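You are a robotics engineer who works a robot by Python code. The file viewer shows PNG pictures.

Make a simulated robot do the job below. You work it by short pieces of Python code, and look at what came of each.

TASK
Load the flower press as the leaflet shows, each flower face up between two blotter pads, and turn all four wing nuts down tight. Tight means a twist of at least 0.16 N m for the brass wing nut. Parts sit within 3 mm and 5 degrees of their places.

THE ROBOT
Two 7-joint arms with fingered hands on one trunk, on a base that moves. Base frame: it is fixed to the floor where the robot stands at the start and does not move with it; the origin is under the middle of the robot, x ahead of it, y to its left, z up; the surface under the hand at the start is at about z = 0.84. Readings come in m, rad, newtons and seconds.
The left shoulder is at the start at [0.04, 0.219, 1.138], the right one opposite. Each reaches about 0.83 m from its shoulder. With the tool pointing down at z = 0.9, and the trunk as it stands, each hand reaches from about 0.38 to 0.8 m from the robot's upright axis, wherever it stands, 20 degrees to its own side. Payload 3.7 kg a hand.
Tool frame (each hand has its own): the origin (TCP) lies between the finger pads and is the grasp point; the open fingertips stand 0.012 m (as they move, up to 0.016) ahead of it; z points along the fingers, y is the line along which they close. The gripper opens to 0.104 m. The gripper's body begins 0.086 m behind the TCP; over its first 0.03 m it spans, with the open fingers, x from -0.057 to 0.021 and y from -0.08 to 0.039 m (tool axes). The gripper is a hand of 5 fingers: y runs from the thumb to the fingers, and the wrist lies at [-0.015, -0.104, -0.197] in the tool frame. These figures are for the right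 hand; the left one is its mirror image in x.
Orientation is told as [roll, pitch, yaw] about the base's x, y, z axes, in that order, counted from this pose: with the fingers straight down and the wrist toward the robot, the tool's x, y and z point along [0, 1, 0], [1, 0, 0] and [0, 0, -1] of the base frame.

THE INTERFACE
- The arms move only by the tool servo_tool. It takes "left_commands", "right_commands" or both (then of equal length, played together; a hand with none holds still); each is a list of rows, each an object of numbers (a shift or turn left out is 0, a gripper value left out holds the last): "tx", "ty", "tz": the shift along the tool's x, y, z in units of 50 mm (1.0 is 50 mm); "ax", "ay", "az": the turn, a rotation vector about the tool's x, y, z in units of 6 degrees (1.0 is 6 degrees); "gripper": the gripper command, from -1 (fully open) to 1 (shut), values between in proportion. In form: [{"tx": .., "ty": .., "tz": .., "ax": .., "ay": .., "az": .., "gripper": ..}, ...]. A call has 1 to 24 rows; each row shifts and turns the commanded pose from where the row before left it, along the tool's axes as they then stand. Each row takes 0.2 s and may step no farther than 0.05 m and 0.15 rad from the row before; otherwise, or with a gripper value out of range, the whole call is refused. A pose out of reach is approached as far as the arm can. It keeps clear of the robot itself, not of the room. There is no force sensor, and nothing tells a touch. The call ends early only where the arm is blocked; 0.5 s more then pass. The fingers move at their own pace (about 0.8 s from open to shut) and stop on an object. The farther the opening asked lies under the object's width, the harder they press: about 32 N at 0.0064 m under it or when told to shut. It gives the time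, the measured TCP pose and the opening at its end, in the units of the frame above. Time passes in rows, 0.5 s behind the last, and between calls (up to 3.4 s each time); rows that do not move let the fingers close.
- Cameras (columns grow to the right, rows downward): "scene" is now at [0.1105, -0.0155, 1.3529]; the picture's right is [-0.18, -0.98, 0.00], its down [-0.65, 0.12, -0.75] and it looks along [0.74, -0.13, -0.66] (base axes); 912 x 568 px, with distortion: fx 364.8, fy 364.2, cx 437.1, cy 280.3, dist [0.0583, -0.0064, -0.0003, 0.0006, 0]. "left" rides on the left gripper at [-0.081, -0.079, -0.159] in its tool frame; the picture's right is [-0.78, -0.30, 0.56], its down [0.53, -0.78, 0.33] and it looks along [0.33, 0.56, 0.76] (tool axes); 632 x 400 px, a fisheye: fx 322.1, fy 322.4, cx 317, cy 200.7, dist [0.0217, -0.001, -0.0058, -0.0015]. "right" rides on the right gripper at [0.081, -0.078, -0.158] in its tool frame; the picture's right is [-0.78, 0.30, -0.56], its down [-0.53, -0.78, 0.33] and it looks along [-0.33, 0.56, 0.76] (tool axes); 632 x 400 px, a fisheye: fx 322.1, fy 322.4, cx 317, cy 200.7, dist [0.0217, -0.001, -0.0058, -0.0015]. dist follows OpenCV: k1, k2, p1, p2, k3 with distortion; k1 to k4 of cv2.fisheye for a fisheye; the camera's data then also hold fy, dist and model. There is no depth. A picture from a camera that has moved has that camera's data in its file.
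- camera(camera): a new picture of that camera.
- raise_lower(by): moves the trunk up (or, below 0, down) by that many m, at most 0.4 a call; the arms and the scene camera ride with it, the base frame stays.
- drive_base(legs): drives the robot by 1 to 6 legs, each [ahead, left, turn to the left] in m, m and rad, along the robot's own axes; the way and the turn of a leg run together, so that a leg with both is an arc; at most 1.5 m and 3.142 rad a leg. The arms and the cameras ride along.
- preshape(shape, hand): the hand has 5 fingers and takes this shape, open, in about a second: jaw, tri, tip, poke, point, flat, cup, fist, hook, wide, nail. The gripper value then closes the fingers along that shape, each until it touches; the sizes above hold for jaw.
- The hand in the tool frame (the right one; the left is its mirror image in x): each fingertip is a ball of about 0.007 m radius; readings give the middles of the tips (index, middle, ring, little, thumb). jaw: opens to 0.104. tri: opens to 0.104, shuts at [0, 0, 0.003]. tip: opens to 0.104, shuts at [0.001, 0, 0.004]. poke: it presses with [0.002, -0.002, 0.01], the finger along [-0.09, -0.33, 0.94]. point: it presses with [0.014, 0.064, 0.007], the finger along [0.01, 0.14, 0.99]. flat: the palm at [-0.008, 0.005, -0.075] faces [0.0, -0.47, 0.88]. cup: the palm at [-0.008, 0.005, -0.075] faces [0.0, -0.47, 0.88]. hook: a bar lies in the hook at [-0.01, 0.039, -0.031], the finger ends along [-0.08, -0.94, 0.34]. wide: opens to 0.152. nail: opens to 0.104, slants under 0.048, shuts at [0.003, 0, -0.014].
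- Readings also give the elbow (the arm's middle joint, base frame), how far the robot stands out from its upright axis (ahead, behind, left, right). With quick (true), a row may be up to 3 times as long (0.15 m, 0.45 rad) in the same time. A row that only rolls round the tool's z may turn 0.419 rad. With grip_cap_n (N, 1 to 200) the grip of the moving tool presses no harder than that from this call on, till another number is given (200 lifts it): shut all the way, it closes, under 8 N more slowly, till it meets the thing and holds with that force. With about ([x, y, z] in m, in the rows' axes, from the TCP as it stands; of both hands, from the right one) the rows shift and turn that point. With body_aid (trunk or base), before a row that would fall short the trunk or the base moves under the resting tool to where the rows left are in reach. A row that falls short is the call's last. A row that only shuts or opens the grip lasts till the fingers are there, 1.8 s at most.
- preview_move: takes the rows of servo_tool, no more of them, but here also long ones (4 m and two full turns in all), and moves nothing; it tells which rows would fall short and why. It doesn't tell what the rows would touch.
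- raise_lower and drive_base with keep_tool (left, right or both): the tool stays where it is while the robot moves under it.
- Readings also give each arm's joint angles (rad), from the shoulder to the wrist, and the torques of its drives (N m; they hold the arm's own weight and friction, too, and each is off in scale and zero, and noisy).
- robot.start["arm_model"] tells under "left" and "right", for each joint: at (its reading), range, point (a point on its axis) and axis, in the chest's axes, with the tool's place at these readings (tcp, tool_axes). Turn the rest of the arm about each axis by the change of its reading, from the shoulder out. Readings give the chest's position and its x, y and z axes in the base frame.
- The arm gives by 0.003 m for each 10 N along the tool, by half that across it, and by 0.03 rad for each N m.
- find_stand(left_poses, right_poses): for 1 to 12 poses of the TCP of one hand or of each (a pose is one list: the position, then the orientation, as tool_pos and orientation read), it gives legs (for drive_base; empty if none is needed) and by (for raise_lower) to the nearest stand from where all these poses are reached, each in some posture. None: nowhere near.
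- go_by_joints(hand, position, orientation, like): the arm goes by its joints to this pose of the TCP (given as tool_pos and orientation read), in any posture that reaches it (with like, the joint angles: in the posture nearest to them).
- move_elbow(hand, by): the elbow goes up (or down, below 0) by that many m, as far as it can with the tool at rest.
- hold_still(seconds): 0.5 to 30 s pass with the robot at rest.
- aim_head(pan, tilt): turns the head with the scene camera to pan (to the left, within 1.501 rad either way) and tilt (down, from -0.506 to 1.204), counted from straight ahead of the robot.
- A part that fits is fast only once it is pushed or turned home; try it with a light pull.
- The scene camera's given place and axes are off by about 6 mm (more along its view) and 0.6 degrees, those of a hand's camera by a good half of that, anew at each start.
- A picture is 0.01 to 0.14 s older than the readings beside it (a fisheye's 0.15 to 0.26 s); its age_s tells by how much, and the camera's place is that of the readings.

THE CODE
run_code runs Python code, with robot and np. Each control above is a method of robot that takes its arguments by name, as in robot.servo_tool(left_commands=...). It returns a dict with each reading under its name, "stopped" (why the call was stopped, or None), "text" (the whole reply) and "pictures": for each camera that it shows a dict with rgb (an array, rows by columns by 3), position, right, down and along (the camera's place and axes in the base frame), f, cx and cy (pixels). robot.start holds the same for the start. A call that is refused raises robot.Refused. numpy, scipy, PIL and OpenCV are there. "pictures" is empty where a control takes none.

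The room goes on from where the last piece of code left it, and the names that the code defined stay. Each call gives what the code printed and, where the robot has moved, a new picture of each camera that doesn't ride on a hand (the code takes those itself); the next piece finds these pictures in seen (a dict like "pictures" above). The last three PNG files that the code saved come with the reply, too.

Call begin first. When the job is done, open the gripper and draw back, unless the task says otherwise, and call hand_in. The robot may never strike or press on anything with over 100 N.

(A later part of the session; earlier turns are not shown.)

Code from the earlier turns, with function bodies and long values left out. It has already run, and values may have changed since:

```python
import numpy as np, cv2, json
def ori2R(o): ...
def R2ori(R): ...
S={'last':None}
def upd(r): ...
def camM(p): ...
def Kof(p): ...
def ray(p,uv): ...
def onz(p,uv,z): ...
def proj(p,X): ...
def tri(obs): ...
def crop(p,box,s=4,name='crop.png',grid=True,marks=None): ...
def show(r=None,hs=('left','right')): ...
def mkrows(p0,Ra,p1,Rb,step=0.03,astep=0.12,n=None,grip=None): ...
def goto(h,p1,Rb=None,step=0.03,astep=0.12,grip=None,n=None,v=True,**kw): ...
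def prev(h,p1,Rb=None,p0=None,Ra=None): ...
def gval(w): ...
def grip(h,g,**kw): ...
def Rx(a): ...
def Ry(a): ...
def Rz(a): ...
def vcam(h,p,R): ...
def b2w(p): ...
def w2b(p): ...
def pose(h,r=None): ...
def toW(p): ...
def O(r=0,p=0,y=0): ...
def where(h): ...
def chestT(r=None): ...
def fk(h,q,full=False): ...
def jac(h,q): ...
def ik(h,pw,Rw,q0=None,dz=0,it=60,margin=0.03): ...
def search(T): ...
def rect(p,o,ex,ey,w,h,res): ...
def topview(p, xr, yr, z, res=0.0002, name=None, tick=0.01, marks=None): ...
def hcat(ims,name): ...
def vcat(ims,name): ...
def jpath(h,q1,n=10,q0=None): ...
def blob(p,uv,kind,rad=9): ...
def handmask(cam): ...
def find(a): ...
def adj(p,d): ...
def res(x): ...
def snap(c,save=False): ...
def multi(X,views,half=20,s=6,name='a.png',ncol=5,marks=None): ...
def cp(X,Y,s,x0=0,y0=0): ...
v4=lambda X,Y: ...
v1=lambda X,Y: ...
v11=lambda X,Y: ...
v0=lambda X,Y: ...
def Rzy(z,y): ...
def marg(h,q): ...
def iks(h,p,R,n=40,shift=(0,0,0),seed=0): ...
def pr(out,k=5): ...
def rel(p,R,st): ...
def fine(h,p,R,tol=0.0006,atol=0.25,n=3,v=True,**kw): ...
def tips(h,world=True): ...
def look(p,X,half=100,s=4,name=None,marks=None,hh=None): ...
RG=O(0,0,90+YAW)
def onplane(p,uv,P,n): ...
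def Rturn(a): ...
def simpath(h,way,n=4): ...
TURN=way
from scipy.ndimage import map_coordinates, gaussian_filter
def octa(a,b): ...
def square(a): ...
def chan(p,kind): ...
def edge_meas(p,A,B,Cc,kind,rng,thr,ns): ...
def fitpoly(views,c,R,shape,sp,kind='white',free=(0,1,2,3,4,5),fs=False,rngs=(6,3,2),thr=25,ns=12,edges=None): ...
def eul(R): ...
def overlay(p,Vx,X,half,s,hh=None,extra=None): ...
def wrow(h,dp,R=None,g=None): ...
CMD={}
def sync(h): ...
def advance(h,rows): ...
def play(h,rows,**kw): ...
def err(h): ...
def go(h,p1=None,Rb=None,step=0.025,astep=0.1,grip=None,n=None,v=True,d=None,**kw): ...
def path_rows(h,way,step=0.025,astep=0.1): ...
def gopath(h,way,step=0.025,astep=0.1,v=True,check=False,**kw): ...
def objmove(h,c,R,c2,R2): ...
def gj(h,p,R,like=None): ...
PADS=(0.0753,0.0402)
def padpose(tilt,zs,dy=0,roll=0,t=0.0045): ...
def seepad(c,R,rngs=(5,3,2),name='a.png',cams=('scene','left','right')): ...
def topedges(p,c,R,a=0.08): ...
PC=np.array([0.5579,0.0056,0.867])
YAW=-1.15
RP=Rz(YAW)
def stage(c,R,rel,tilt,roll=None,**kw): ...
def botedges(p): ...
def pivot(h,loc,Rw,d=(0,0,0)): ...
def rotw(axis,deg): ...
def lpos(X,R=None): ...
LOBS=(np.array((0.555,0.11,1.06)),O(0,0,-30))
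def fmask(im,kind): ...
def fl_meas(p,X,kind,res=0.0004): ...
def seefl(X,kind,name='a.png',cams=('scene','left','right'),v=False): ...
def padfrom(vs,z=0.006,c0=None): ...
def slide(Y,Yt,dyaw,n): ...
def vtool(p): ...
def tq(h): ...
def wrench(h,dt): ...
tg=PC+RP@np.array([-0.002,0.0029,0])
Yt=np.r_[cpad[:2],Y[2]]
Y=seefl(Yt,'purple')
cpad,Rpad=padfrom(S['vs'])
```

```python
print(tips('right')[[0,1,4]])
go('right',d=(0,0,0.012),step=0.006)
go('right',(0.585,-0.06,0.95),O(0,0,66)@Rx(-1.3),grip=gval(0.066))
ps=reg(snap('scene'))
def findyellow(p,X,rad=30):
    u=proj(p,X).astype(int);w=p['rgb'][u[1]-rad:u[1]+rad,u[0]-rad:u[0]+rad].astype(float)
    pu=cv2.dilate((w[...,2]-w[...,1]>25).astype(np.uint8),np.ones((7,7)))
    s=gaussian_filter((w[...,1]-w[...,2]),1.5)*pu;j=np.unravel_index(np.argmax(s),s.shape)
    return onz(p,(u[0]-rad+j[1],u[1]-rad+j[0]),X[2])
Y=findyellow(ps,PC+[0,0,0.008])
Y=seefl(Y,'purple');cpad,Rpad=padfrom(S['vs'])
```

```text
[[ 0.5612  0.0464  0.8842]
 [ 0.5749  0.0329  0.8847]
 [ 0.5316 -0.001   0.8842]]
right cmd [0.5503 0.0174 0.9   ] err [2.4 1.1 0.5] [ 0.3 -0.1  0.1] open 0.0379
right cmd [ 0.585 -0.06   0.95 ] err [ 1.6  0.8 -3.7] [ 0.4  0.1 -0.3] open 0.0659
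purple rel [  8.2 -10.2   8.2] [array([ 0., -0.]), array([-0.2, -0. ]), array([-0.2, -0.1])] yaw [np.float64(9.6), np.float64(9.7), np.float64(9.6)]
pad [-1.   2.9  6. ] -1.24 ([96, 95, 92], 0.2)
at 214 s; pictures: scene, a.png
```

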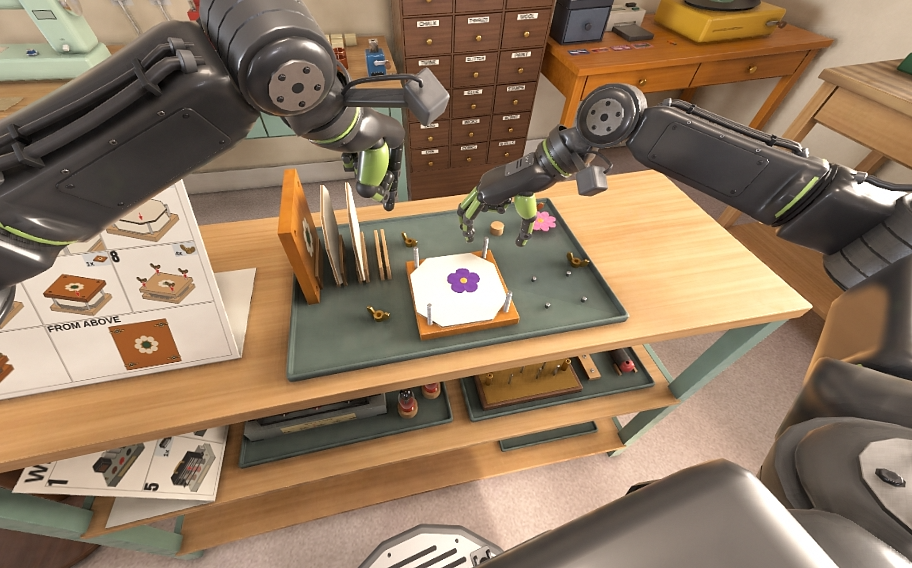

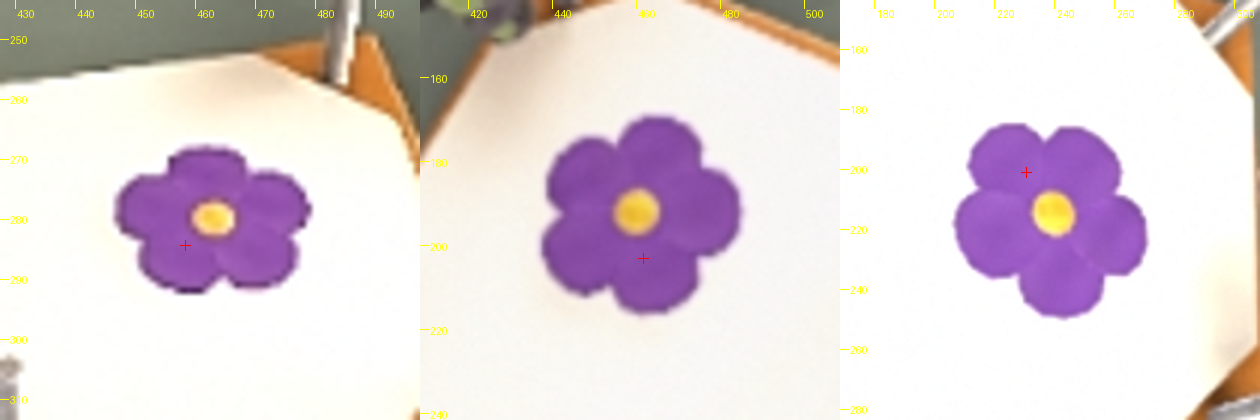

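```python
RS=O(0,0,125)@Rx(-1.3)
gopath('right',[(np.r_[Y[:2],0.945],RS,gval(0.058)),(np.r_[Y[:2],0.90],RS)],check=True,step=0.015)
robot.hold_still(seconds=0.5);pr_=reg(snap('right'),True);pv,Rv=vtool(pr_);print(pv,pose('right')[0],pv-CMD['right'][0],Y)
dxy=Y-pv;dxy[2]=0
go('right',CMD['right'][0]+dxy-[0,0,0.009],step=0.005);t0=tq('right')
for i in range(5):
    go('right',d=(0,0,-0.001),n=1,v=False);print(CMD['right'][0][2].round(4),pose('right')[0][2],wrench('right',tq('right')-t0).round(1))
grip('right',gval(0.043),grip_cap_n=2);play('right',[{}]);print(tips('right',False)[[0,1,4]].ravel(),S['last']['right_opening'],pose('right')[0],wrench('right',tq('right')-t0).round(1))
Y=seefl(Y,'purple');padfrom(S['vs']);print(vtool(S['vs'][2])[0])
```

```text
right cmd [ 0.5659 -0.0048  0.9   ] err [-1.7  2.7  0.8] [0.2 0.1 0.2] open 0.0581
reg right [-0.3  0.   0.7 -1.1 -1.   2. ] 35 2 0.3
[ 0.5641 -0.002   0.8999] [ 0.5642 -0.0021  0.9008] [-0.0018  0.0027 -0.0001] [ 0.5659 -0.0048  0.8752]
right cmd [ 0.5677 -0.0075  0.891 ] err [-0.1  1.6 -1.8] [0.3 0.2 0. ] open 0.0581
0.89 0.8885 [ 0.3 -0.5  0.6]
0.889 0.8868 [ 0.3 -0.6  0.3]
0.888 0.8868 [0.6 0.  0.3]
0.887 0.8851 [ 0.3 -0.  -0. ]
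0.886 0.885 [ 0.3 -0.5 -0. ]
right open 0.0426
[ 0.0079  0.0292  0.0043 -0.0091  0.0292  0.0036 -0.0001 -0.0303  0.0032] 0.0428 [ 0.5687 -0.0043  0.8852] [ 0.6 -0.7  0.8]
purple rel [  9.2 -10.3   7.2] [array([-0.,  0.]), array([-0.1, -0. ])] yaw [np.float64(20.2), np.float64(-22.1), np.float64(12.1)]
pad [-0.7  2.9  5.9] -1.23 ([82, 72, 67], 0.21)
[ 0.5692 -0.0048  0.884 ]
at 223 s; pictures: scene, a.png
```

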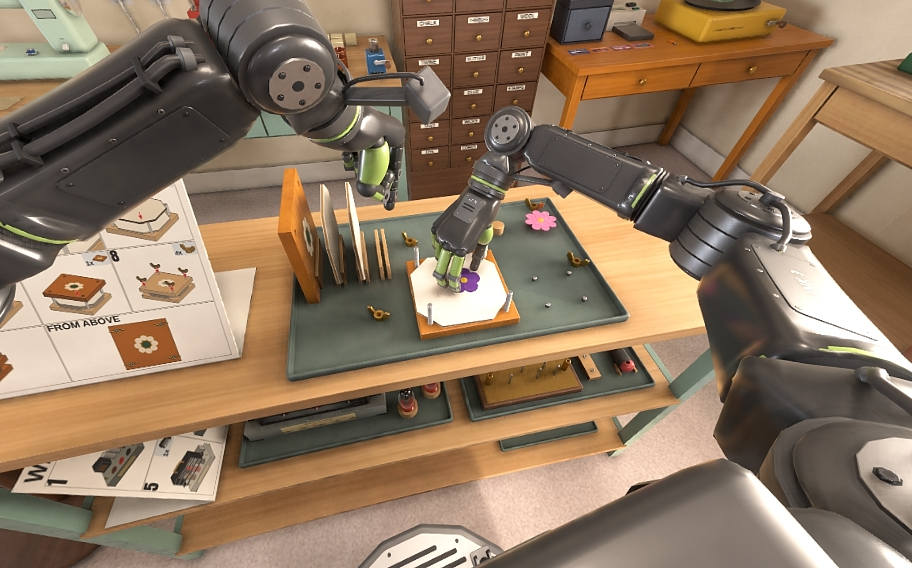

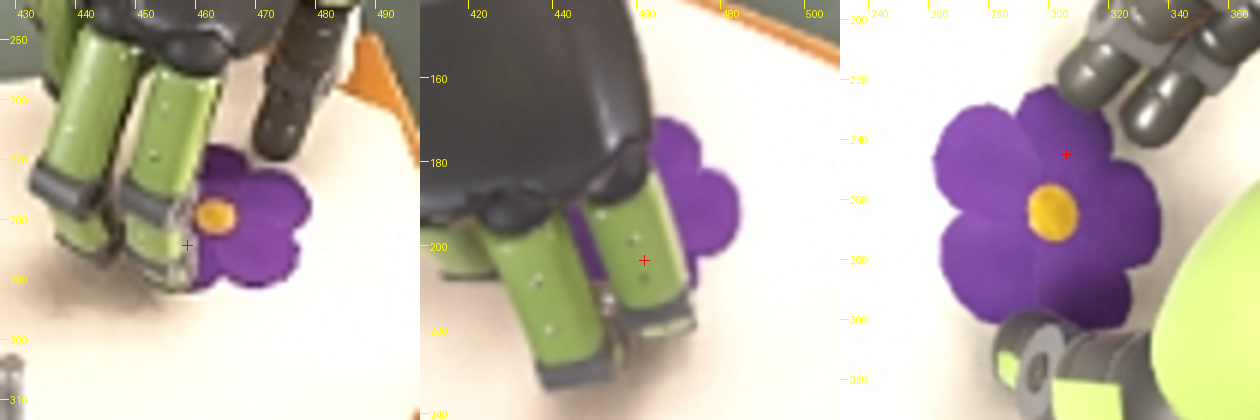

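```python
go('right',d=(0,0,-0.0007),n=1,v=False)
Y[2]=0.875
tg=PC+RP@np.array([-0.0008,0.0029,0])
Yt=Y+(np.r_[tg[:2],Y[2]]-Y)*0.55
slide(Y,Yt,-7,6);print(wrench('right',tq('right')-t0).round(1))
Y=seefl(Yt,'purple');cpad,Rpad=padfrom(S['vs']);print('want',(RP.T@(Yt-PC)*1000).round(1),vtool(S['vs'][2])[0])
topview(S['vs'][2],(0.51,0.61),(-0.045,0.055),0.875,0.0002,'b.png')
```

```text
right cmd [ 0.562  -0.0003  0.8853] err [-0.2  1.8 -0.6] [-0.2  0.3 -0.1] open 0.0443
[13.23, 0.09, 5.33, 2.23, 0.91, -0.02, 0.09]
[ 1.4 -1.6  3.5]
purple rel [ 0.9 -5.9  7.7] [array([-0.1, -0.1]), array([-0.3, -0.1])] yaw [np.float64(13.4), np.float64(-15.2), np.float64(7.9)]
pad [-1.4  2.3  5.9] -1.05 ([80, 71, 68], 0.23)
want [ 3.7 -3.   8. ] [0.5617 0.0015 0.8842]
at 226 s; pictures: scene, a.png, b.png
```

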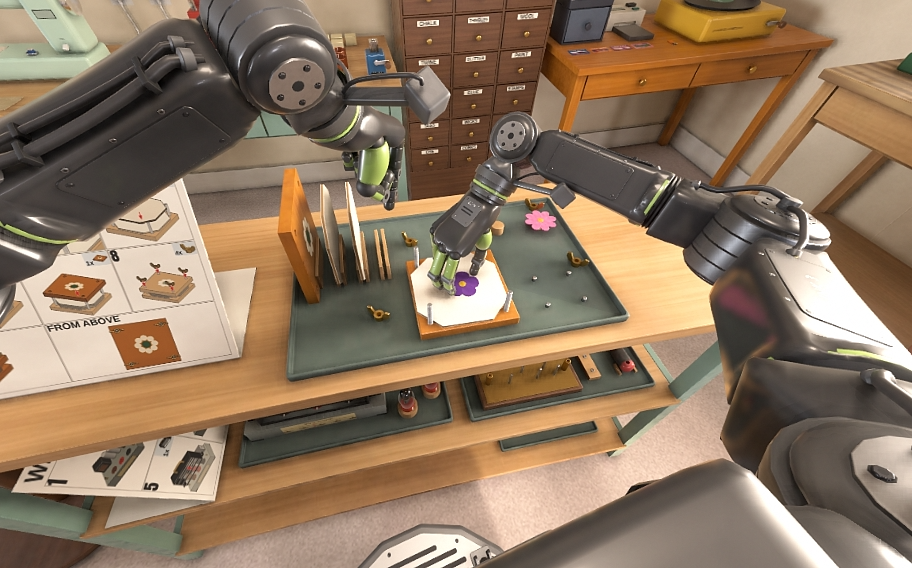

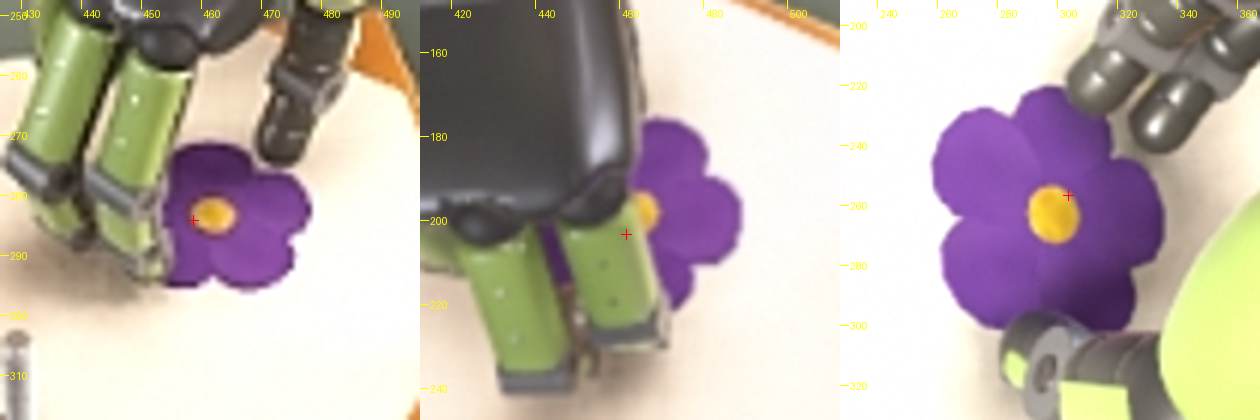

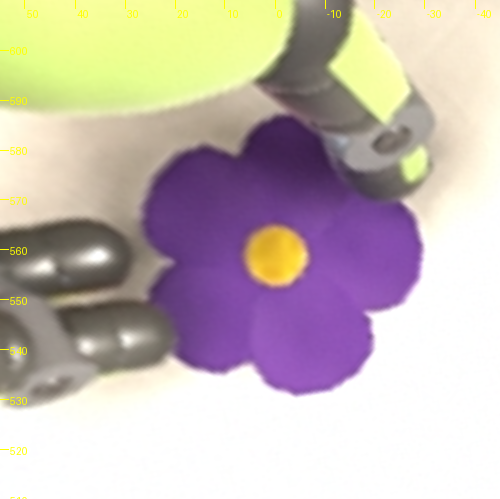

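```python
src17=r'''
def fl_prof(p,X,kind,res=0.0002):
    w=0.09;im=rect(p,(X[0]+w/2,X[1]+w/2,X[2]),(0,-1,0),(-1,0,0),w,w,res).astype(float)
    s=fmask(im,kind);th=np.radians(np.arange(0,360,2.));rs=np.arange(0.012,0.041,0.0002);out=[]
    for t in th:
        cc=[(w/2-rs*np.cos(t))/res-.5,(w/2-rs*np.sin(t))/res-.5]
        v=map_coordinates(s,cc,order=1);g=map_coordinates(im[...,1],cc,order=1)
        j=np.argmax(v<0.45*np.median(v[:15]))
        out.append(rs[j] if (j>15 and j+12<len(rs) and g[j+8:j+12].min()>150 and np.median(v[:15])>20) else np.nan)
    return np.array(out)
def fl_yaw(p,X,kind):
    r=fl_prof(p,X,kind);k=5 if kind=='purple' else 8;th=np.radians(np.arange(0,360,2.));ok=np.isfinite(r)
    if ok.sum()<50: return None
    t=th[ok]-np.radians(YAW-90)
    A=np.c_[np.ones(ok.sum()),np.cos(t),np.sin(t),np.cos(k*t),np.sin(k*t)]
    W=np.diag([0,.5,.5,0,0]);x=np.linalg.solve(A.T@A+W,A.T@r[ok])
    return round(float(np.degrees(np.arctan2(x[4],x[3]))/k),1),int(ok.sum())
def seefl(X,kind,name='a.png',cams=('scene','left','right'),v=False):
    robot.hold_still(seconds=0.5)
    vs=[reg(snap(k),v) for k in cams];obs=[];S['vs']=vs
    for p in vs:
        b=blob(p,proj(p,X),'yellow',{'scene':9,'left':15,'right':24}[p['cam']])
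        if b is not None: obs.append((p,b))
    if not obs: print('flower not found');Y=X;e=None
    else: Y,e=tri(obs) if len(obs)>1 else (onz(obs[0][0],obs[0][1],X[2]),None)
    print(kind,'rel',(RP.T@(Y-PC)*1000).round(1),e,'yaw',[fl_yaw(p,Y-[0,0,0.0004],kind) for p in vs])
    if name: hcat([look(p,Y,{'scene':35,'left':50,'right':70}[p['cam']],{'scene':6,'left':4.2,'right':3}[p['cam']],marks=[np.r_[PC[:2],Y[2]]]) for p in vs],name)
    return Y
'''
open('lib.py','a').write(src17); exec(src17)
print([fl_yaw(p,Y,'purple') for p in S['vs']])
pv,Rv=vtool(S['vs'][2]);bias=pv-CMD['right'][0];bias[2]=0
go('right',d=(0,0,0.006),n=2,v=False)
RS=O(0,0,107)@Rx(-1.3)
go('right',np.r_[Y[:2],0.891]-bias,RS,grip=gval(0.054),step=0.004,astep=0.07)
go('right',d=(0,0,-0.0055),n=3);t0=tq('right')
grip('right',gval(0.042));
Y=seefl(Y,'purple',name=None);cpad,Rpad=padfrom(S['vs']);pv,Rv=vtool(S['vs'][2]);print(pv,'flower in tool',Rv.T@(Y-pv),tips('right',False)[[0,1,4]].ravel())
```

```text
[(10.3, 103), (4.3, 76), (4.6, 107)]
right cmd [ 0.559  -0.0021  0.891 ] err [ 1.2  2.3 -0.8] [ 0.1  0.1 -0. ] open 0.0521
right cmd [ 0.559  -0.0021  0.8855] err [0.9 2.8 0. ] [0.  0.1 0.1] open 0.0521
right open 0.0424
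purple rel [ 1.3 -6.5  7.9] [array([-0. , -0.1]), array([-0.2, -0. ])] yaw [(8.0, 122), (6.8, 73), (4.1, 107)]
pad [-1.2  2.5  5.9] -1.13 ([80, 71, 66], 0.23)
[0.5605 0.001  0.8831] flower in tool [ 0.0019 -0.0016  0.0082] [ 0.0086  0.0281  0.0035 -0.0089  0.0292  0.0035 -0.0003 -0.0278  0.0031]
at 231 s; pictures: scene
```

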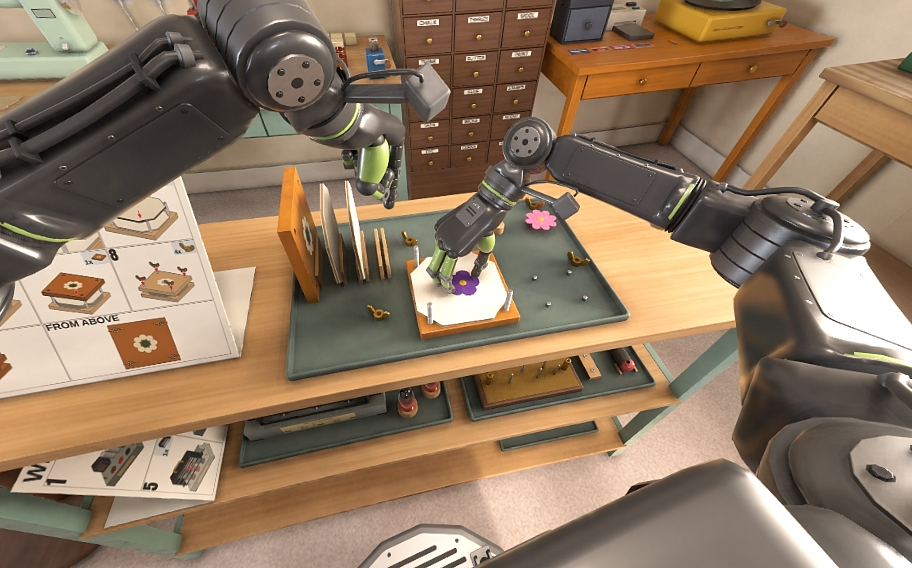

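```python
Y[2]=0.875
Yt=Y+(np.r_[cpad[:2],Y[2]]-Y)*0.65
slide(Y,Yt,-5,5);print(wrench('right',tq('right')-t0).round(1))
Y=seefl(Yt,'purple',name=None);cpad,Rpad=padfrom(S['vs']);print('want',(RP.T@(Yt-PC)*1000).round(1));pv,Rv=vtool(S['vs'][2]);print(pv,'flower in tool',Rv.T@(Y-pv))
topview(S['vs'][2],(0.51,0.61),(-0.045,0.055),0.875,0.0002,'b.png')
```

```text
right cmd [0.5574 0.0039 0.8855] err [-0.4  3.8 -0.3] [ 0.3 -0.  -0.1] open 0.0414
[13.79, 0.84, 5.58, 2.03, 0.72, 0.01, 0.0]
[0.6 0.2 1.9]
purple rel [-2.8 -3.8  7.9] [array([ 0.1, -0.1]), array([-0.2,  0.1]), array([-0.4, -0.2])] yaw [(2.4, 120), (2.8, 80), (2.6, 128)]
pad [-1.2  2.7  6. ] -1.29 ([78, 70, 62], 0.23)
want [-0.3 -0.6  8. ]
[0.5575 0.0062 0.8839] flower in tool [ 0.0033 -0.0039  0.0089]
at 233 s; pictures: scene, b.png
```

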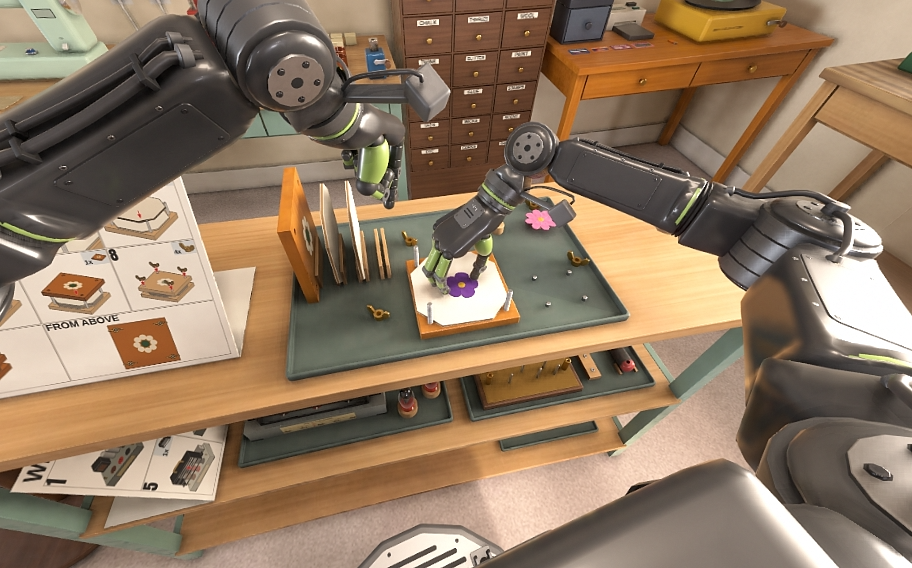

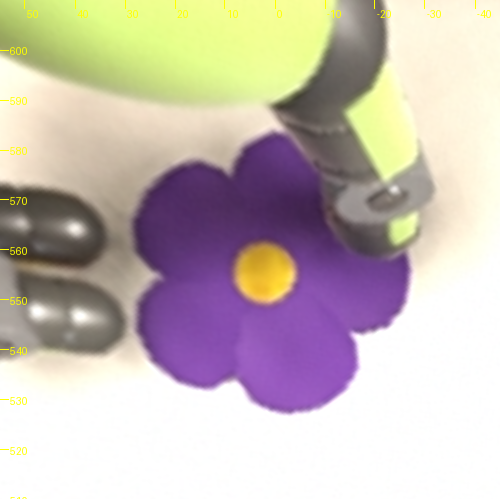

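```python
go('right',d=(0,0,0.007),n=2,v=False)
RS=O(0,0,57)@Rx(-1.3)
go('right',np.r_[Y[:2],0.894]-np.array([0.0005,0.002,0]),RS,grip=gval(0.054),step=0.004,astep=0.09)
robot.hold_still(seconds=0.5);pr_=reg(snap('right'));pv,Rv=vtool(pr_);print(pv,pose('right')[0])
dxy=Y-pv+RS[:,1]*0.002;dxy[2]=0.8842-0.5*(pv[2]+pose('right')[0][2])
go('right',d=dxy,n=4);t0=tq('right')
grip('right',gval(0.039));
Y=seefl(Y,'purple',name=None);cpad,Rpad=padfrom(S['vs']);pv,Rv=vtool(S['vs'][2]);print(pv,'flower in tool',Rv.T@(Y-pv),tips('right',False)[[0,1,4]].ravel())
Y[2]=0.875
Yt=Y+(np.r_[cpad[:2],Y[2]]-Y)*0.8
slide(Y,Yt,-3,5);print(wrench('right',tq('right')-t0).round(1))
Y=seefl(Yt,'purple',name=None);cpad,Rpad=padfrom(S['vs']);print('want',(RP.T@(Yt-PC)*1000).round(1));pv,Rv=vtool(S['vs'][2]);print(pv,'flower in tool',Rv.T@(Y-pv))
topview(S['vs'][2],(0.51,0.61),(-0.045,0.055),0.875,0.0002,'b.png')
```

```text
right cmd [ 0.5545 -0.0001  0.894 ] err [-0.6  1.6  0.2] [ 0.7  0.4 -0.1] open 0.052
[0.5512 0.0014 0.8928] [0.5539 0.0015 0.8942]
right cmd [0.5594 0.002  0.8847] err [-0.8  2.3  0.3] [0.5 0.3 0. ] open 0.052
right open 0.0406
purple rel [-3.6 -1.   7.6] [array([0.1, 0.5]), array([0.3, 0.4]), array([ 2. , -0.1])] yaw [(3.3, 115), (2.6, 99), (3.2, 123)]
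pad [-0.6  3.7  6.2] -1.62 ([76, 65, 60], 0.22)
[0.5562 0.0042 0.8835] flower in tool [ 0.0018 -0.0009  0.0089] [ 0.0092  0.0247  0.0043 -0.0094  0.0258  0.0035 -0.0001 -0.0294  0.0028]
right cmd [0.5618 0.0055 0.8847] err [-1.3  1.3  1.1] [-0.   0.1 -0. ] open 0.0388
[11.54, 0.7, 6.19, 2.04, 0.14, 0.72, 0.0]
[-0.7 -0.7 -1.4]
purple rel [-2.1  3.2  7.9] [array([-0.1,  0.3]), array([0.4, 0.4]), array([1.9, 0. ])] yaw [(1.5, 111), (1.5, 105), (2.2, 121)]
pad [-0.8  3.7  6.2] -1.53 ([81, 67, 69], 0.3)
want [-1.2  2.7  8. ]
[0.5583 0.0061 0.8857] flower in tool [0.0035 0.0006 0.0108]
at 241 s; pictures: scene, b.png
```

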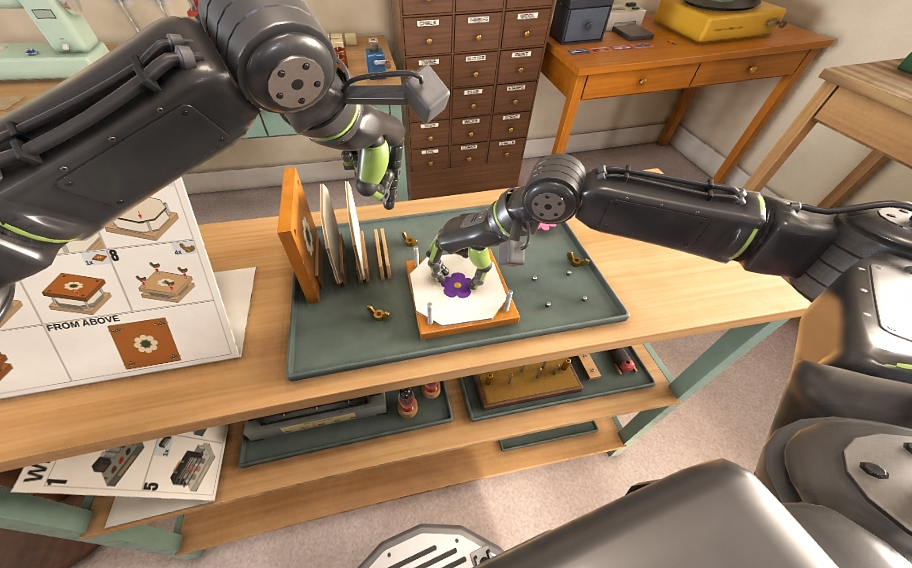

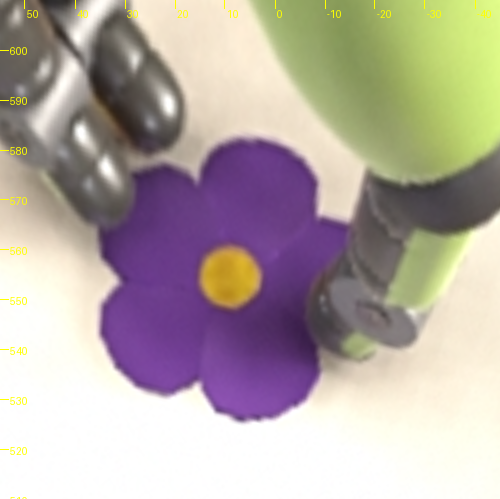

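```python
go('right',d=(0,0,-0.002),n=2);print(wrench('right',tq('right')-t0).round(1))
go('right',d=RP@np.array([0.0016,-0.0032,0]),n=3);print(wrench('right',tq('right')-t0).round(1))
Y=seefl(np.r_[PC[:2],0.875],'purple',name=None);cpad,Rpad=padfrom(S['vs'])
```

```text
right cmd [0.5618 0.0055 0.8827] err [-0.8  2.9  3.3] [-0.1  0.1 -0.1] open 0.0384
[ 0.2 -0.2  2.2]
right cmd [0.5633 0.0022 0.8827] err [-0.5  4.6  1.6] [-0.2  0.   0. ] open 0.0408
[-1.7  0.5  2.3]
purple rel [-1.7  2.3  7.5] [array([0. , 0.2]), array([0.2, 0.2]), array([ 1.1, -0. ])] yaw [(1.5, 115), (1.6, 105), (2.9, 120)]
pad [-1.4  2.9  6.4] -1.03 ([82, 65, 69], 0.36)
at 243 s; pictures: scene
```

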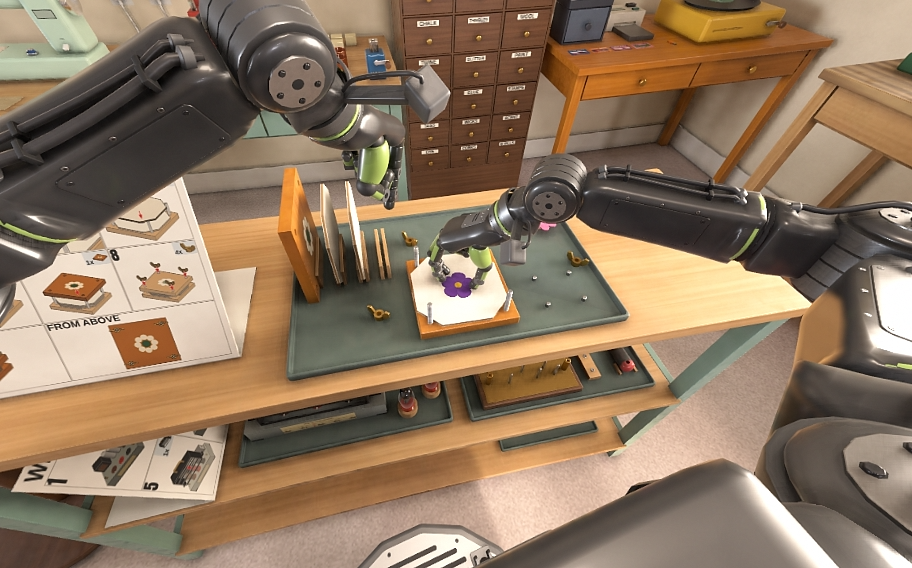

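```python
go('right',d=RP@np.array([0.0012,-0.0024,0]),n=3);print(wrench('right',tq('right')-t0).round(1))
Y=seefl(np.r_[PC[:2],0.875],'purple',name=None);cpad,Rpad=padfrom(S['vs'])
go('right',d=(0,0.001,0.003),n=1,v=False)
go('right',d=(0,0,0.012),n=3,v=False)
go('right',(0.585,-0.06,0.95),O(0,0,66)@Rx(-1.3),grip=gval(0.066))
Y=seefl(np.r_[PC[:2],0.875],'purple');cpad,Rpad=padfrom(S['vs'])
```

```text
right cmd [ 0.5645 -0.0002  0.8827] err [0.6 3.3 2.4] [ 0.   0.1 -0.1] open 0.0385
[-1.6  1.4  2.6]
purple rel [ 0.5 -2.1  7.1] [array([0.2, 0.4]), array([0.2, 0.3]), array([ 1.8, -0.4])] yaw [(2.4, 114), (2.2, 118), (2.6, 129)]
pad [0.5 0.4 5.9] -1.2 ([81, 65, 70], 0.24)
right cmd [ 0.585 -0.06   0.95 ] err [-0.4  1.5 -1.5] [ 0.6  0.3 -0.1] open 0.0648
purple rel [ 1.3 -2.1  8.1] [array([ 0.1, -0.1]), array([-0.3,  0.1]), array([-0.4,  0. ])] yaw [(2.0, 180), (1.8, 180), (1.9, 180)]
pad [ 1.2 -0.3  6.3] -1.0 ([95, 92, 95], 0.21)
at 248 s; pictures: scene, a.png
```

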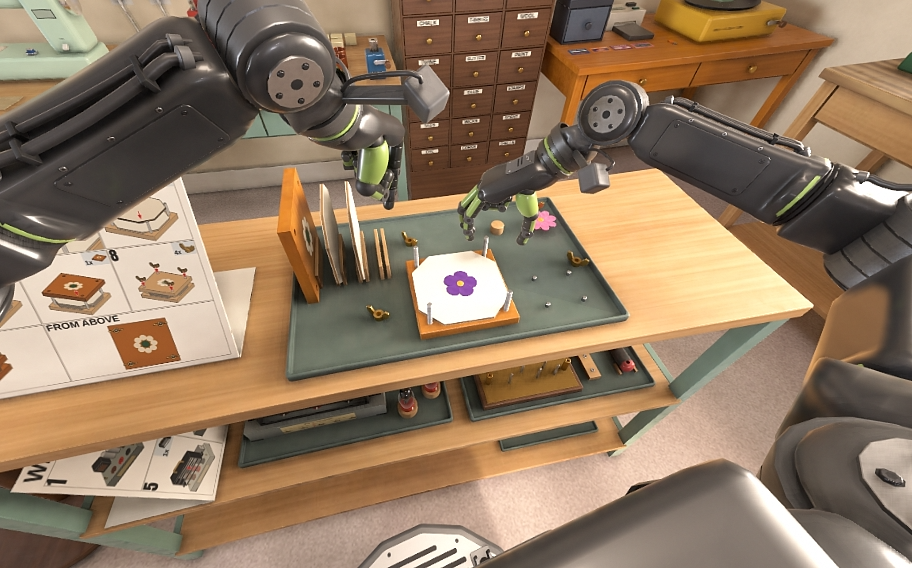

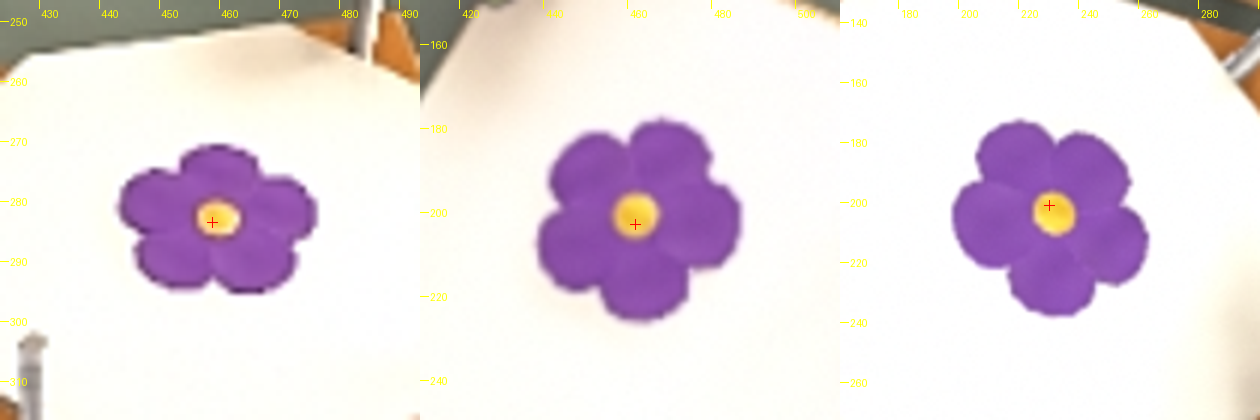

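```python
def nudge_setup(Y,ang,r0,zc,opening=0.066):
    RS=O(0,0,ang)@Rx(-4);dv=np.array([np.cos(np.radians(ang)),np.sin(np.radians(ang)),0])
    th=np.array([0,-(opening/2+0.008),0.003])
    X=np.r_[Y[:2],zc]-dv*r0
    gopath('right',[(X-RS@th+[0,0,0.06],RS,gval(opening)),(X-RS@th+[0,0,0.012],RS)],check=True,step=0.015,v=False)
    robot.hold_still(seconds=0.5);pr_=reg(snap('right'));pv,Rv=vtool(pr_);pm=pose('right')[0]
    pv[2]=(pv[2]+pm[2]+CMD['right'][0][2]-0.001)/3
    go('right',d=X-(pv+Rv@tips('right',False)[4]),n=4)
    return dv
dv=nudge_setup(Y,127,0.033,0.8812);t0=tq('right');Y00=Y.copy()
for i in range(10):
    go('right',d=dv*(0.0015 if i<2 else 0.001),n=1,v=False)
    Y=seefl(np.r_[Y[:2],0.875],'purple',name=None);print('   ',tips('right')[4],np.linalg.norm((tips('right')[4]-Y)[:2]).round(4))
    if (Y-PC)[:2]@dv[:2]>-0.0006: break
padfrom(S['vs'])
```

```text
right cmd [0.5533 0.0083 0.8886] err [-1.2  1.4 -1.7] [ 0.5  0.3 -0.1] open 0.0648
purple rel [ 0.6 -1.   7.5] [array([0., 0.]), array([ 0., -0.])] yaw [(1.5, 79), None, (2.8, 136)]
    [ 0.5758 -0.0203  0.8814] 0.0304
purple rel [0.7 0.2 7.5] [array([0., 0.]), array([-0.1, -0. ])] yaw [(2.8, 82), None, (2.5, 136)]
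    [ 0.5757 -0.0198  0.8807] 0.0308
pad [1.3 0.8 6.1] -1.58 ([78, 68, 58], 0.21)
at 255 s; pictures: scene
```

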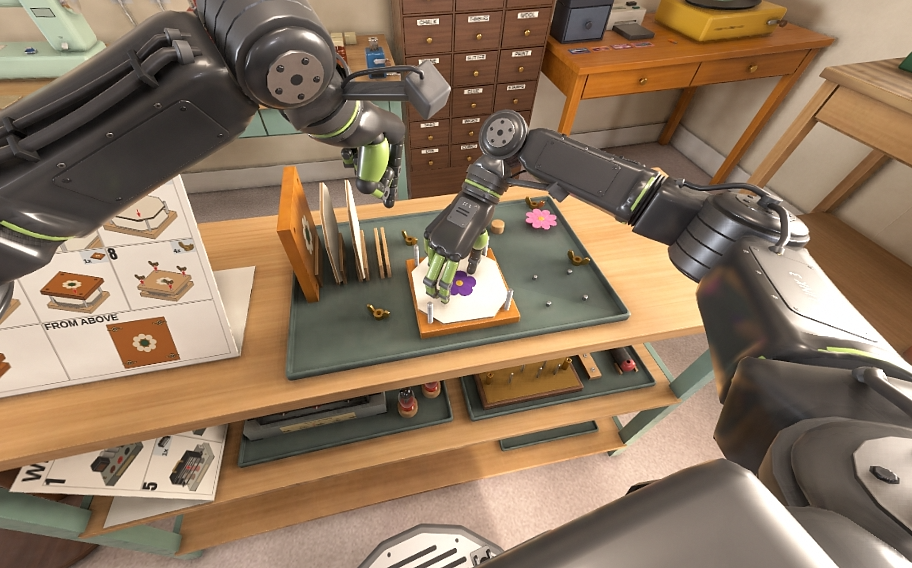

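```python
go('right',d=(0,0,0.012),n=3,v=False)
ROBS=(np.array((0.59,-0.07,0.95)),O(0,0,75))
go('right',*ROBS)
Y=seefl(np.r_[PC[:2],0.875],'purple',name=None);cpad,Rpad=padfrom(S['vs'])
hcat([topview(p,(0.47,0.65),(-0.085,0.095),0.873,0.0003) for p in S['vs'][1:]],'b.png')
```

```text
right cmd [ 0.59 -0.07  0.95] err [ 0.3  1.6 -2.7] [0.4 0.3 0.1] open 0.0656
purple rel [0.4 0.3 8.1] [array([0.1, 0. ]), array([-0.4, -0. ]), array([-0.4, -0.1])] yaw [(1.1, 180), (1.4, 180), (1.1, 180)]
pad [1.1 1.  6.2] -1.55 ([95, 93, 90], 0.23)
at 259 s; pictures: scene, b.png
```

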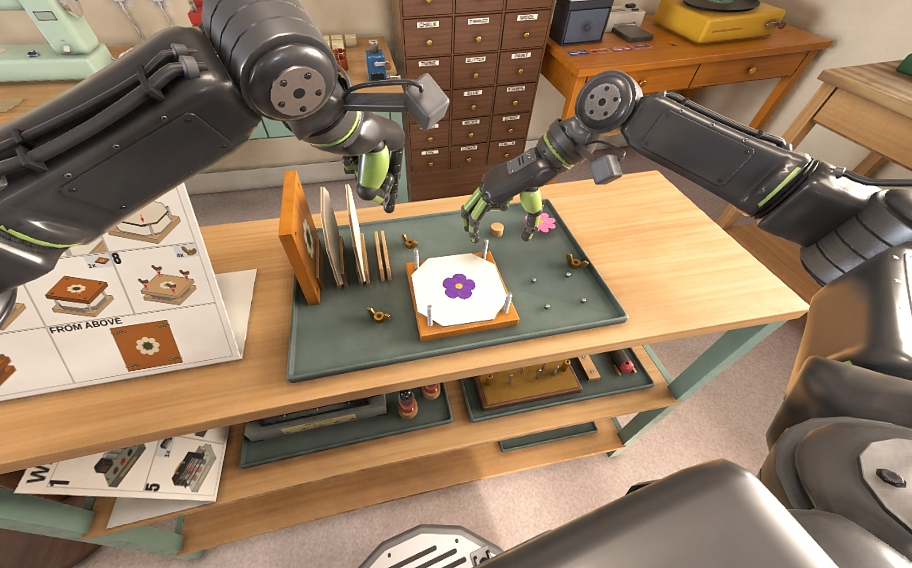

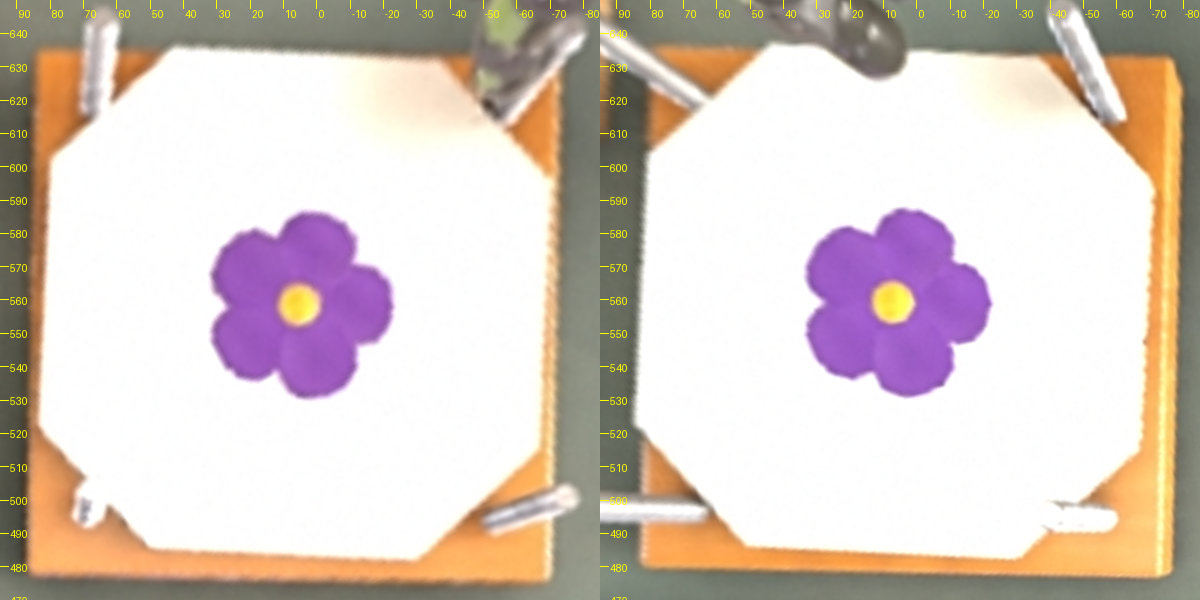

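```python
LPARK=(np.array((0.43,0.38,1.16)),O(0,-5,-10))
gopath('left',[((0.50,0.2,1.13),O(0,0,-20)),LPARK],check=True)
go('right',(0.62,-0.04,1.07),RG)
upd(robot.preshape(shape='jaw',hand='right'))
G=np.array([0.661,0.1607,0.996])
gopath('right',[(G+[0,0,0.065],RG,gval(0.018)),(G+[0,0,0.022],RG)],check=True,grip_cap_n=15)
robot.hold_still(seconds=0.5)
ps=reg(snap('scene'));pr_=snap('right');print(tips('right').round(4))
hcat([look(ps,(0.66,0.16,1.0),50,6,marks=[(0.63,0.1617,1.001),(0.71,0.1595,1.001)]),look(pr_,G,75,4,marks=[(0.63,0.1617,1.001),(0.71,0.1595,1.001)])],'a.png')
```

```text
left cmd [0.43 0.38 1.16] err [-0.   1.9 -1.1] [-0.2  0.2 -0.2] open 0.0
right cmd [ 0.62 -0.04  1.07] err [-1.3  3.2  0.2] [ 0.1  0.3 -0.4] open 0.0656
right cmd [0.661  0.1607 1.018 ] err [-0.8 -0.7  0.6] [ 0.   0.3 -0.5] open 0.0176
[[0.6543 0.1753 1.0145]
 [0.6721 0.1756 1.0146]
 [0.6876 0.1747 1.0178]
 [0.704  0.1769 1.03  ]
 [0.6598 0.1435 1.0159]]
at 269 s; pictures: scene, a.png
```

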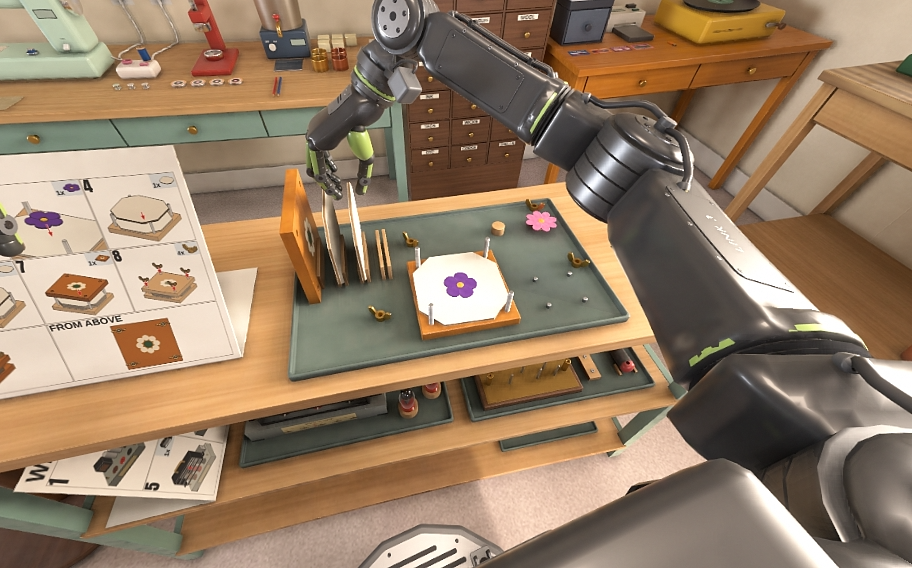

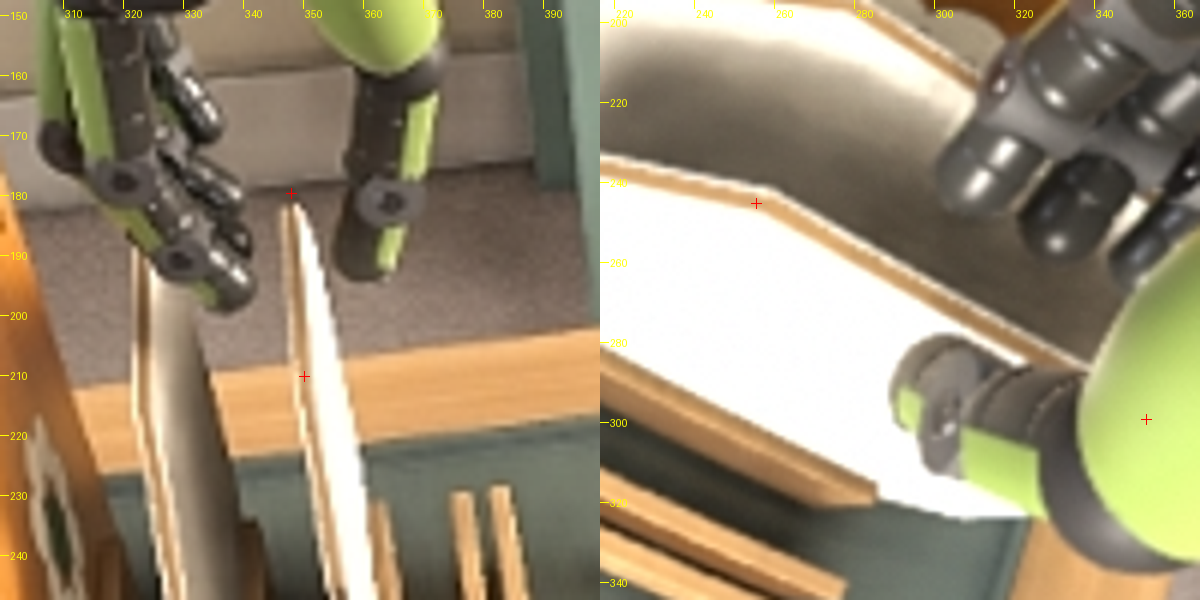

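```python
go('right',G+[0.0007,0.001,0],step=0.007)
grip('right',1,grip_cap_n=15);play('right',[{}]);print(tips('right',False))
go('right',d=(0,0,0.012),step=0.004);go('right',d=(0,0,0.078),step=0.013);print(tips('right',False))
robot.hold_still(seconds=0.5)
ps=reg(snap('scene'));pr_=snap('right')
pt,Rt=pose('right')
Rpad_tool=np.array([[1,0,0],[0,0,1],[0,-1,0.]]).T   # pad x,y,normal in tool axes
c,R,_,info=fitpoly([pr_],pt+Rt@np.array([-0.01,-0.005,0.071]),Rt@Rpad_tool,octa,PADS,rngs=(10,6,3,2))
print(Rt.T@(c-pt),eul((Rt@Rpad_tool).T@R),info)
hcat([look(ps,(0.66,0.16,1.03),75,4),overlay(pr_,c+octa(*PADS)@R.T,c,110,3)],'a.png')
```

```text
right cmd [0.6617 0.1617 0.996 ] err [ 0.9  1.5 -0.4] [ 0.1  0.3 -0.4] open 0.0176
right open 0.0003
[[ 0.0086  0.0062  0.0048]
 [-0.0107  0.0067  0.0036]
 [-0.0272  0.0072 -0.0004]
 [-0.043   0.0027 -0.0121]
 [-0.0003 -0.0078  0.0034]]
right cmd [0.6617 0.1617 1.008 ] err [ 0.6  0.9 -1.3] [ 0.1  0.4 -0.3] open 0.0002
right cmd [0.6617 0.1617 1.086 ] err [ 1.3  0.8 -1.6] [ 0.1  0.4 -0.3] open 0.0002
[[ 0.0056  0.0061  0.0058]
 [-0.0112  0.0067  0.003 ]
 [-0.0269  0.0056 -0.0009]
 [-0.043   0.0027 -0.0121]
 [-0.0006 -0.0072  0.0039]]
[-0.0113 -0.0051  0.0708] [1.83 2.73 2.51] ([72], 0.15)
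at 276 s; pictures: scene, a.png
```

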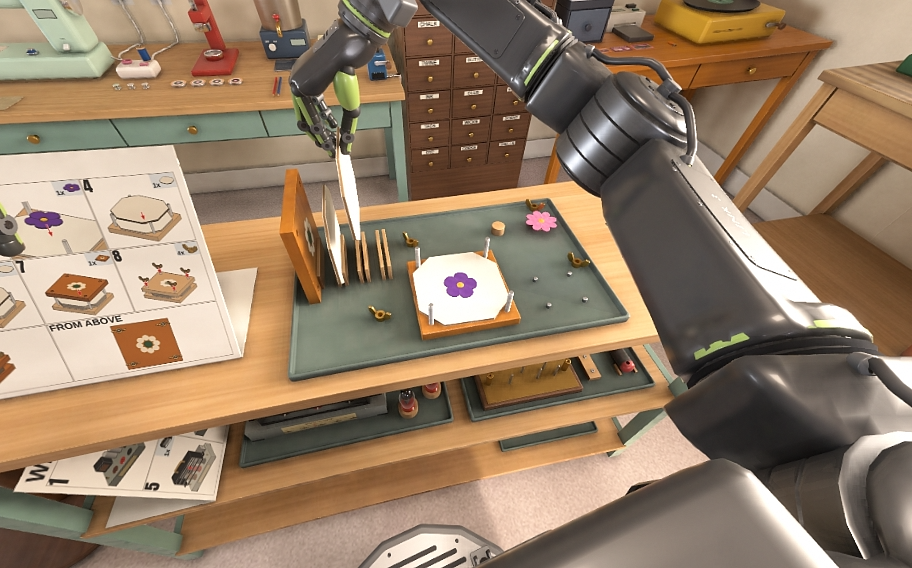

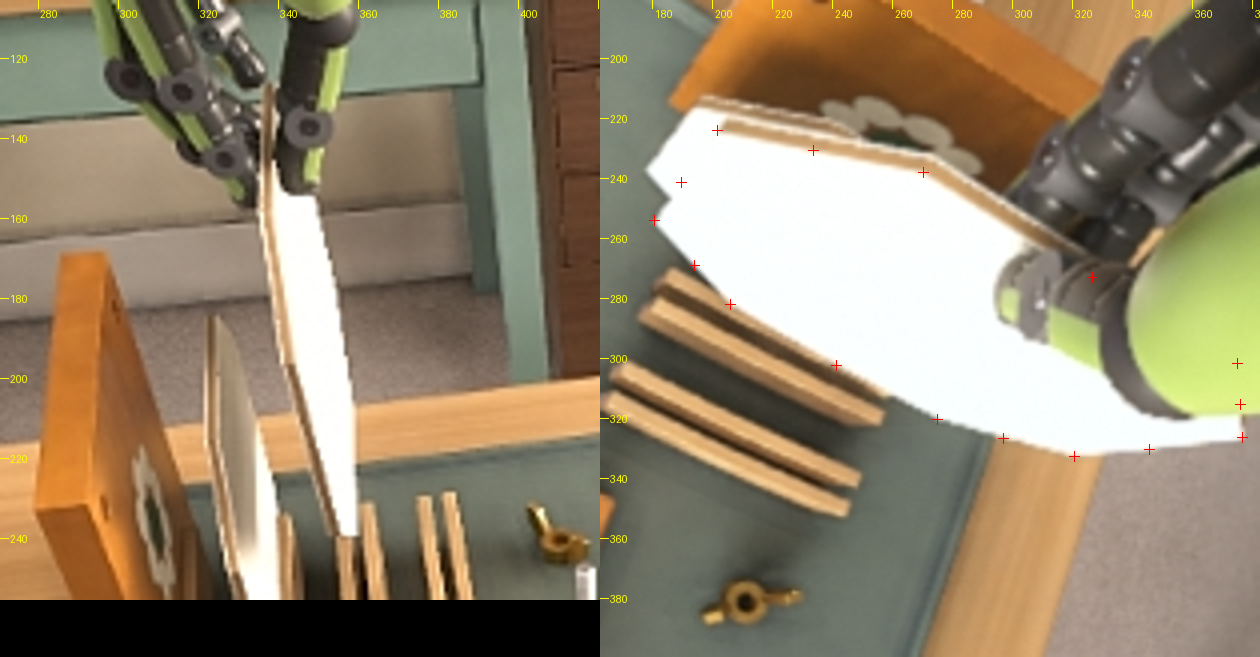

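```python
go('right',(0.61,-0.08,1.10),RG,step=0.022)
gopath('right',TURN,0.022,0.1,check=True)
gopath('left',[((0.50,0.22,1.13),O(0,0,-20)),(LOBS[0]+[0,0.02,0.01],LOBS[1])],step=0.04)
pt,Rt=pose('right')
c,R=seepad(pt+Rt@np.array([-0.011,-0.005,0.0715]),Rt@Rpad_tool@Ry(4),rngs=(10,6,3,2),name=None)
print(Rt.T@(c-pt),eul((Rt@Rpad_tool).T@R),tips('right',False).ravel())
c,R=stage(c,R,(0,-1,88),13,roll=2,rngs=(8,4,2))
```

```text
right cmd [ 0.61 -0.08  1.1 ] err [-0.9  2.2 -2.1] [ 0.1  0.3 -0.3] open 0.0002
right cmd [ 0.55  -0.075  1.   ] err [ 1.1  1.  -1.7] [ 0.1  0.2 -0.1] open 0.0002
left cmd [0.555 0.13  1.07 ] err [1.  1.6 0.2] [ 0.1  0.1 -0.3] open 0.0
pad rel [-17.   -7.7 131.7] [-3.18  3.16  2.85] ([91, 92, 65], 0.28)
[-0.012  -0.0004  0.0725] [-3.39  2.91  2.98] [ 0.0065  0.007   0.0046 -0.0108  0.0062  0.0039 -0.0277  0.0053 -0.0003 -0.043   0.0027 -0.0121  0.0001 -0.0078  0.0036]
right cmd [ 0.5633 -0.0677  0.9689] err [-0.6  1.4 -0.4] [ 0.1  0.3 -0.4] open 0.0002
pad rel [-1.3 -1.3 89.3] [-12.53   2.12  -0.62] ([89, 79, 77], 0.31)
at 292 s; pictures: scene, a.png
```

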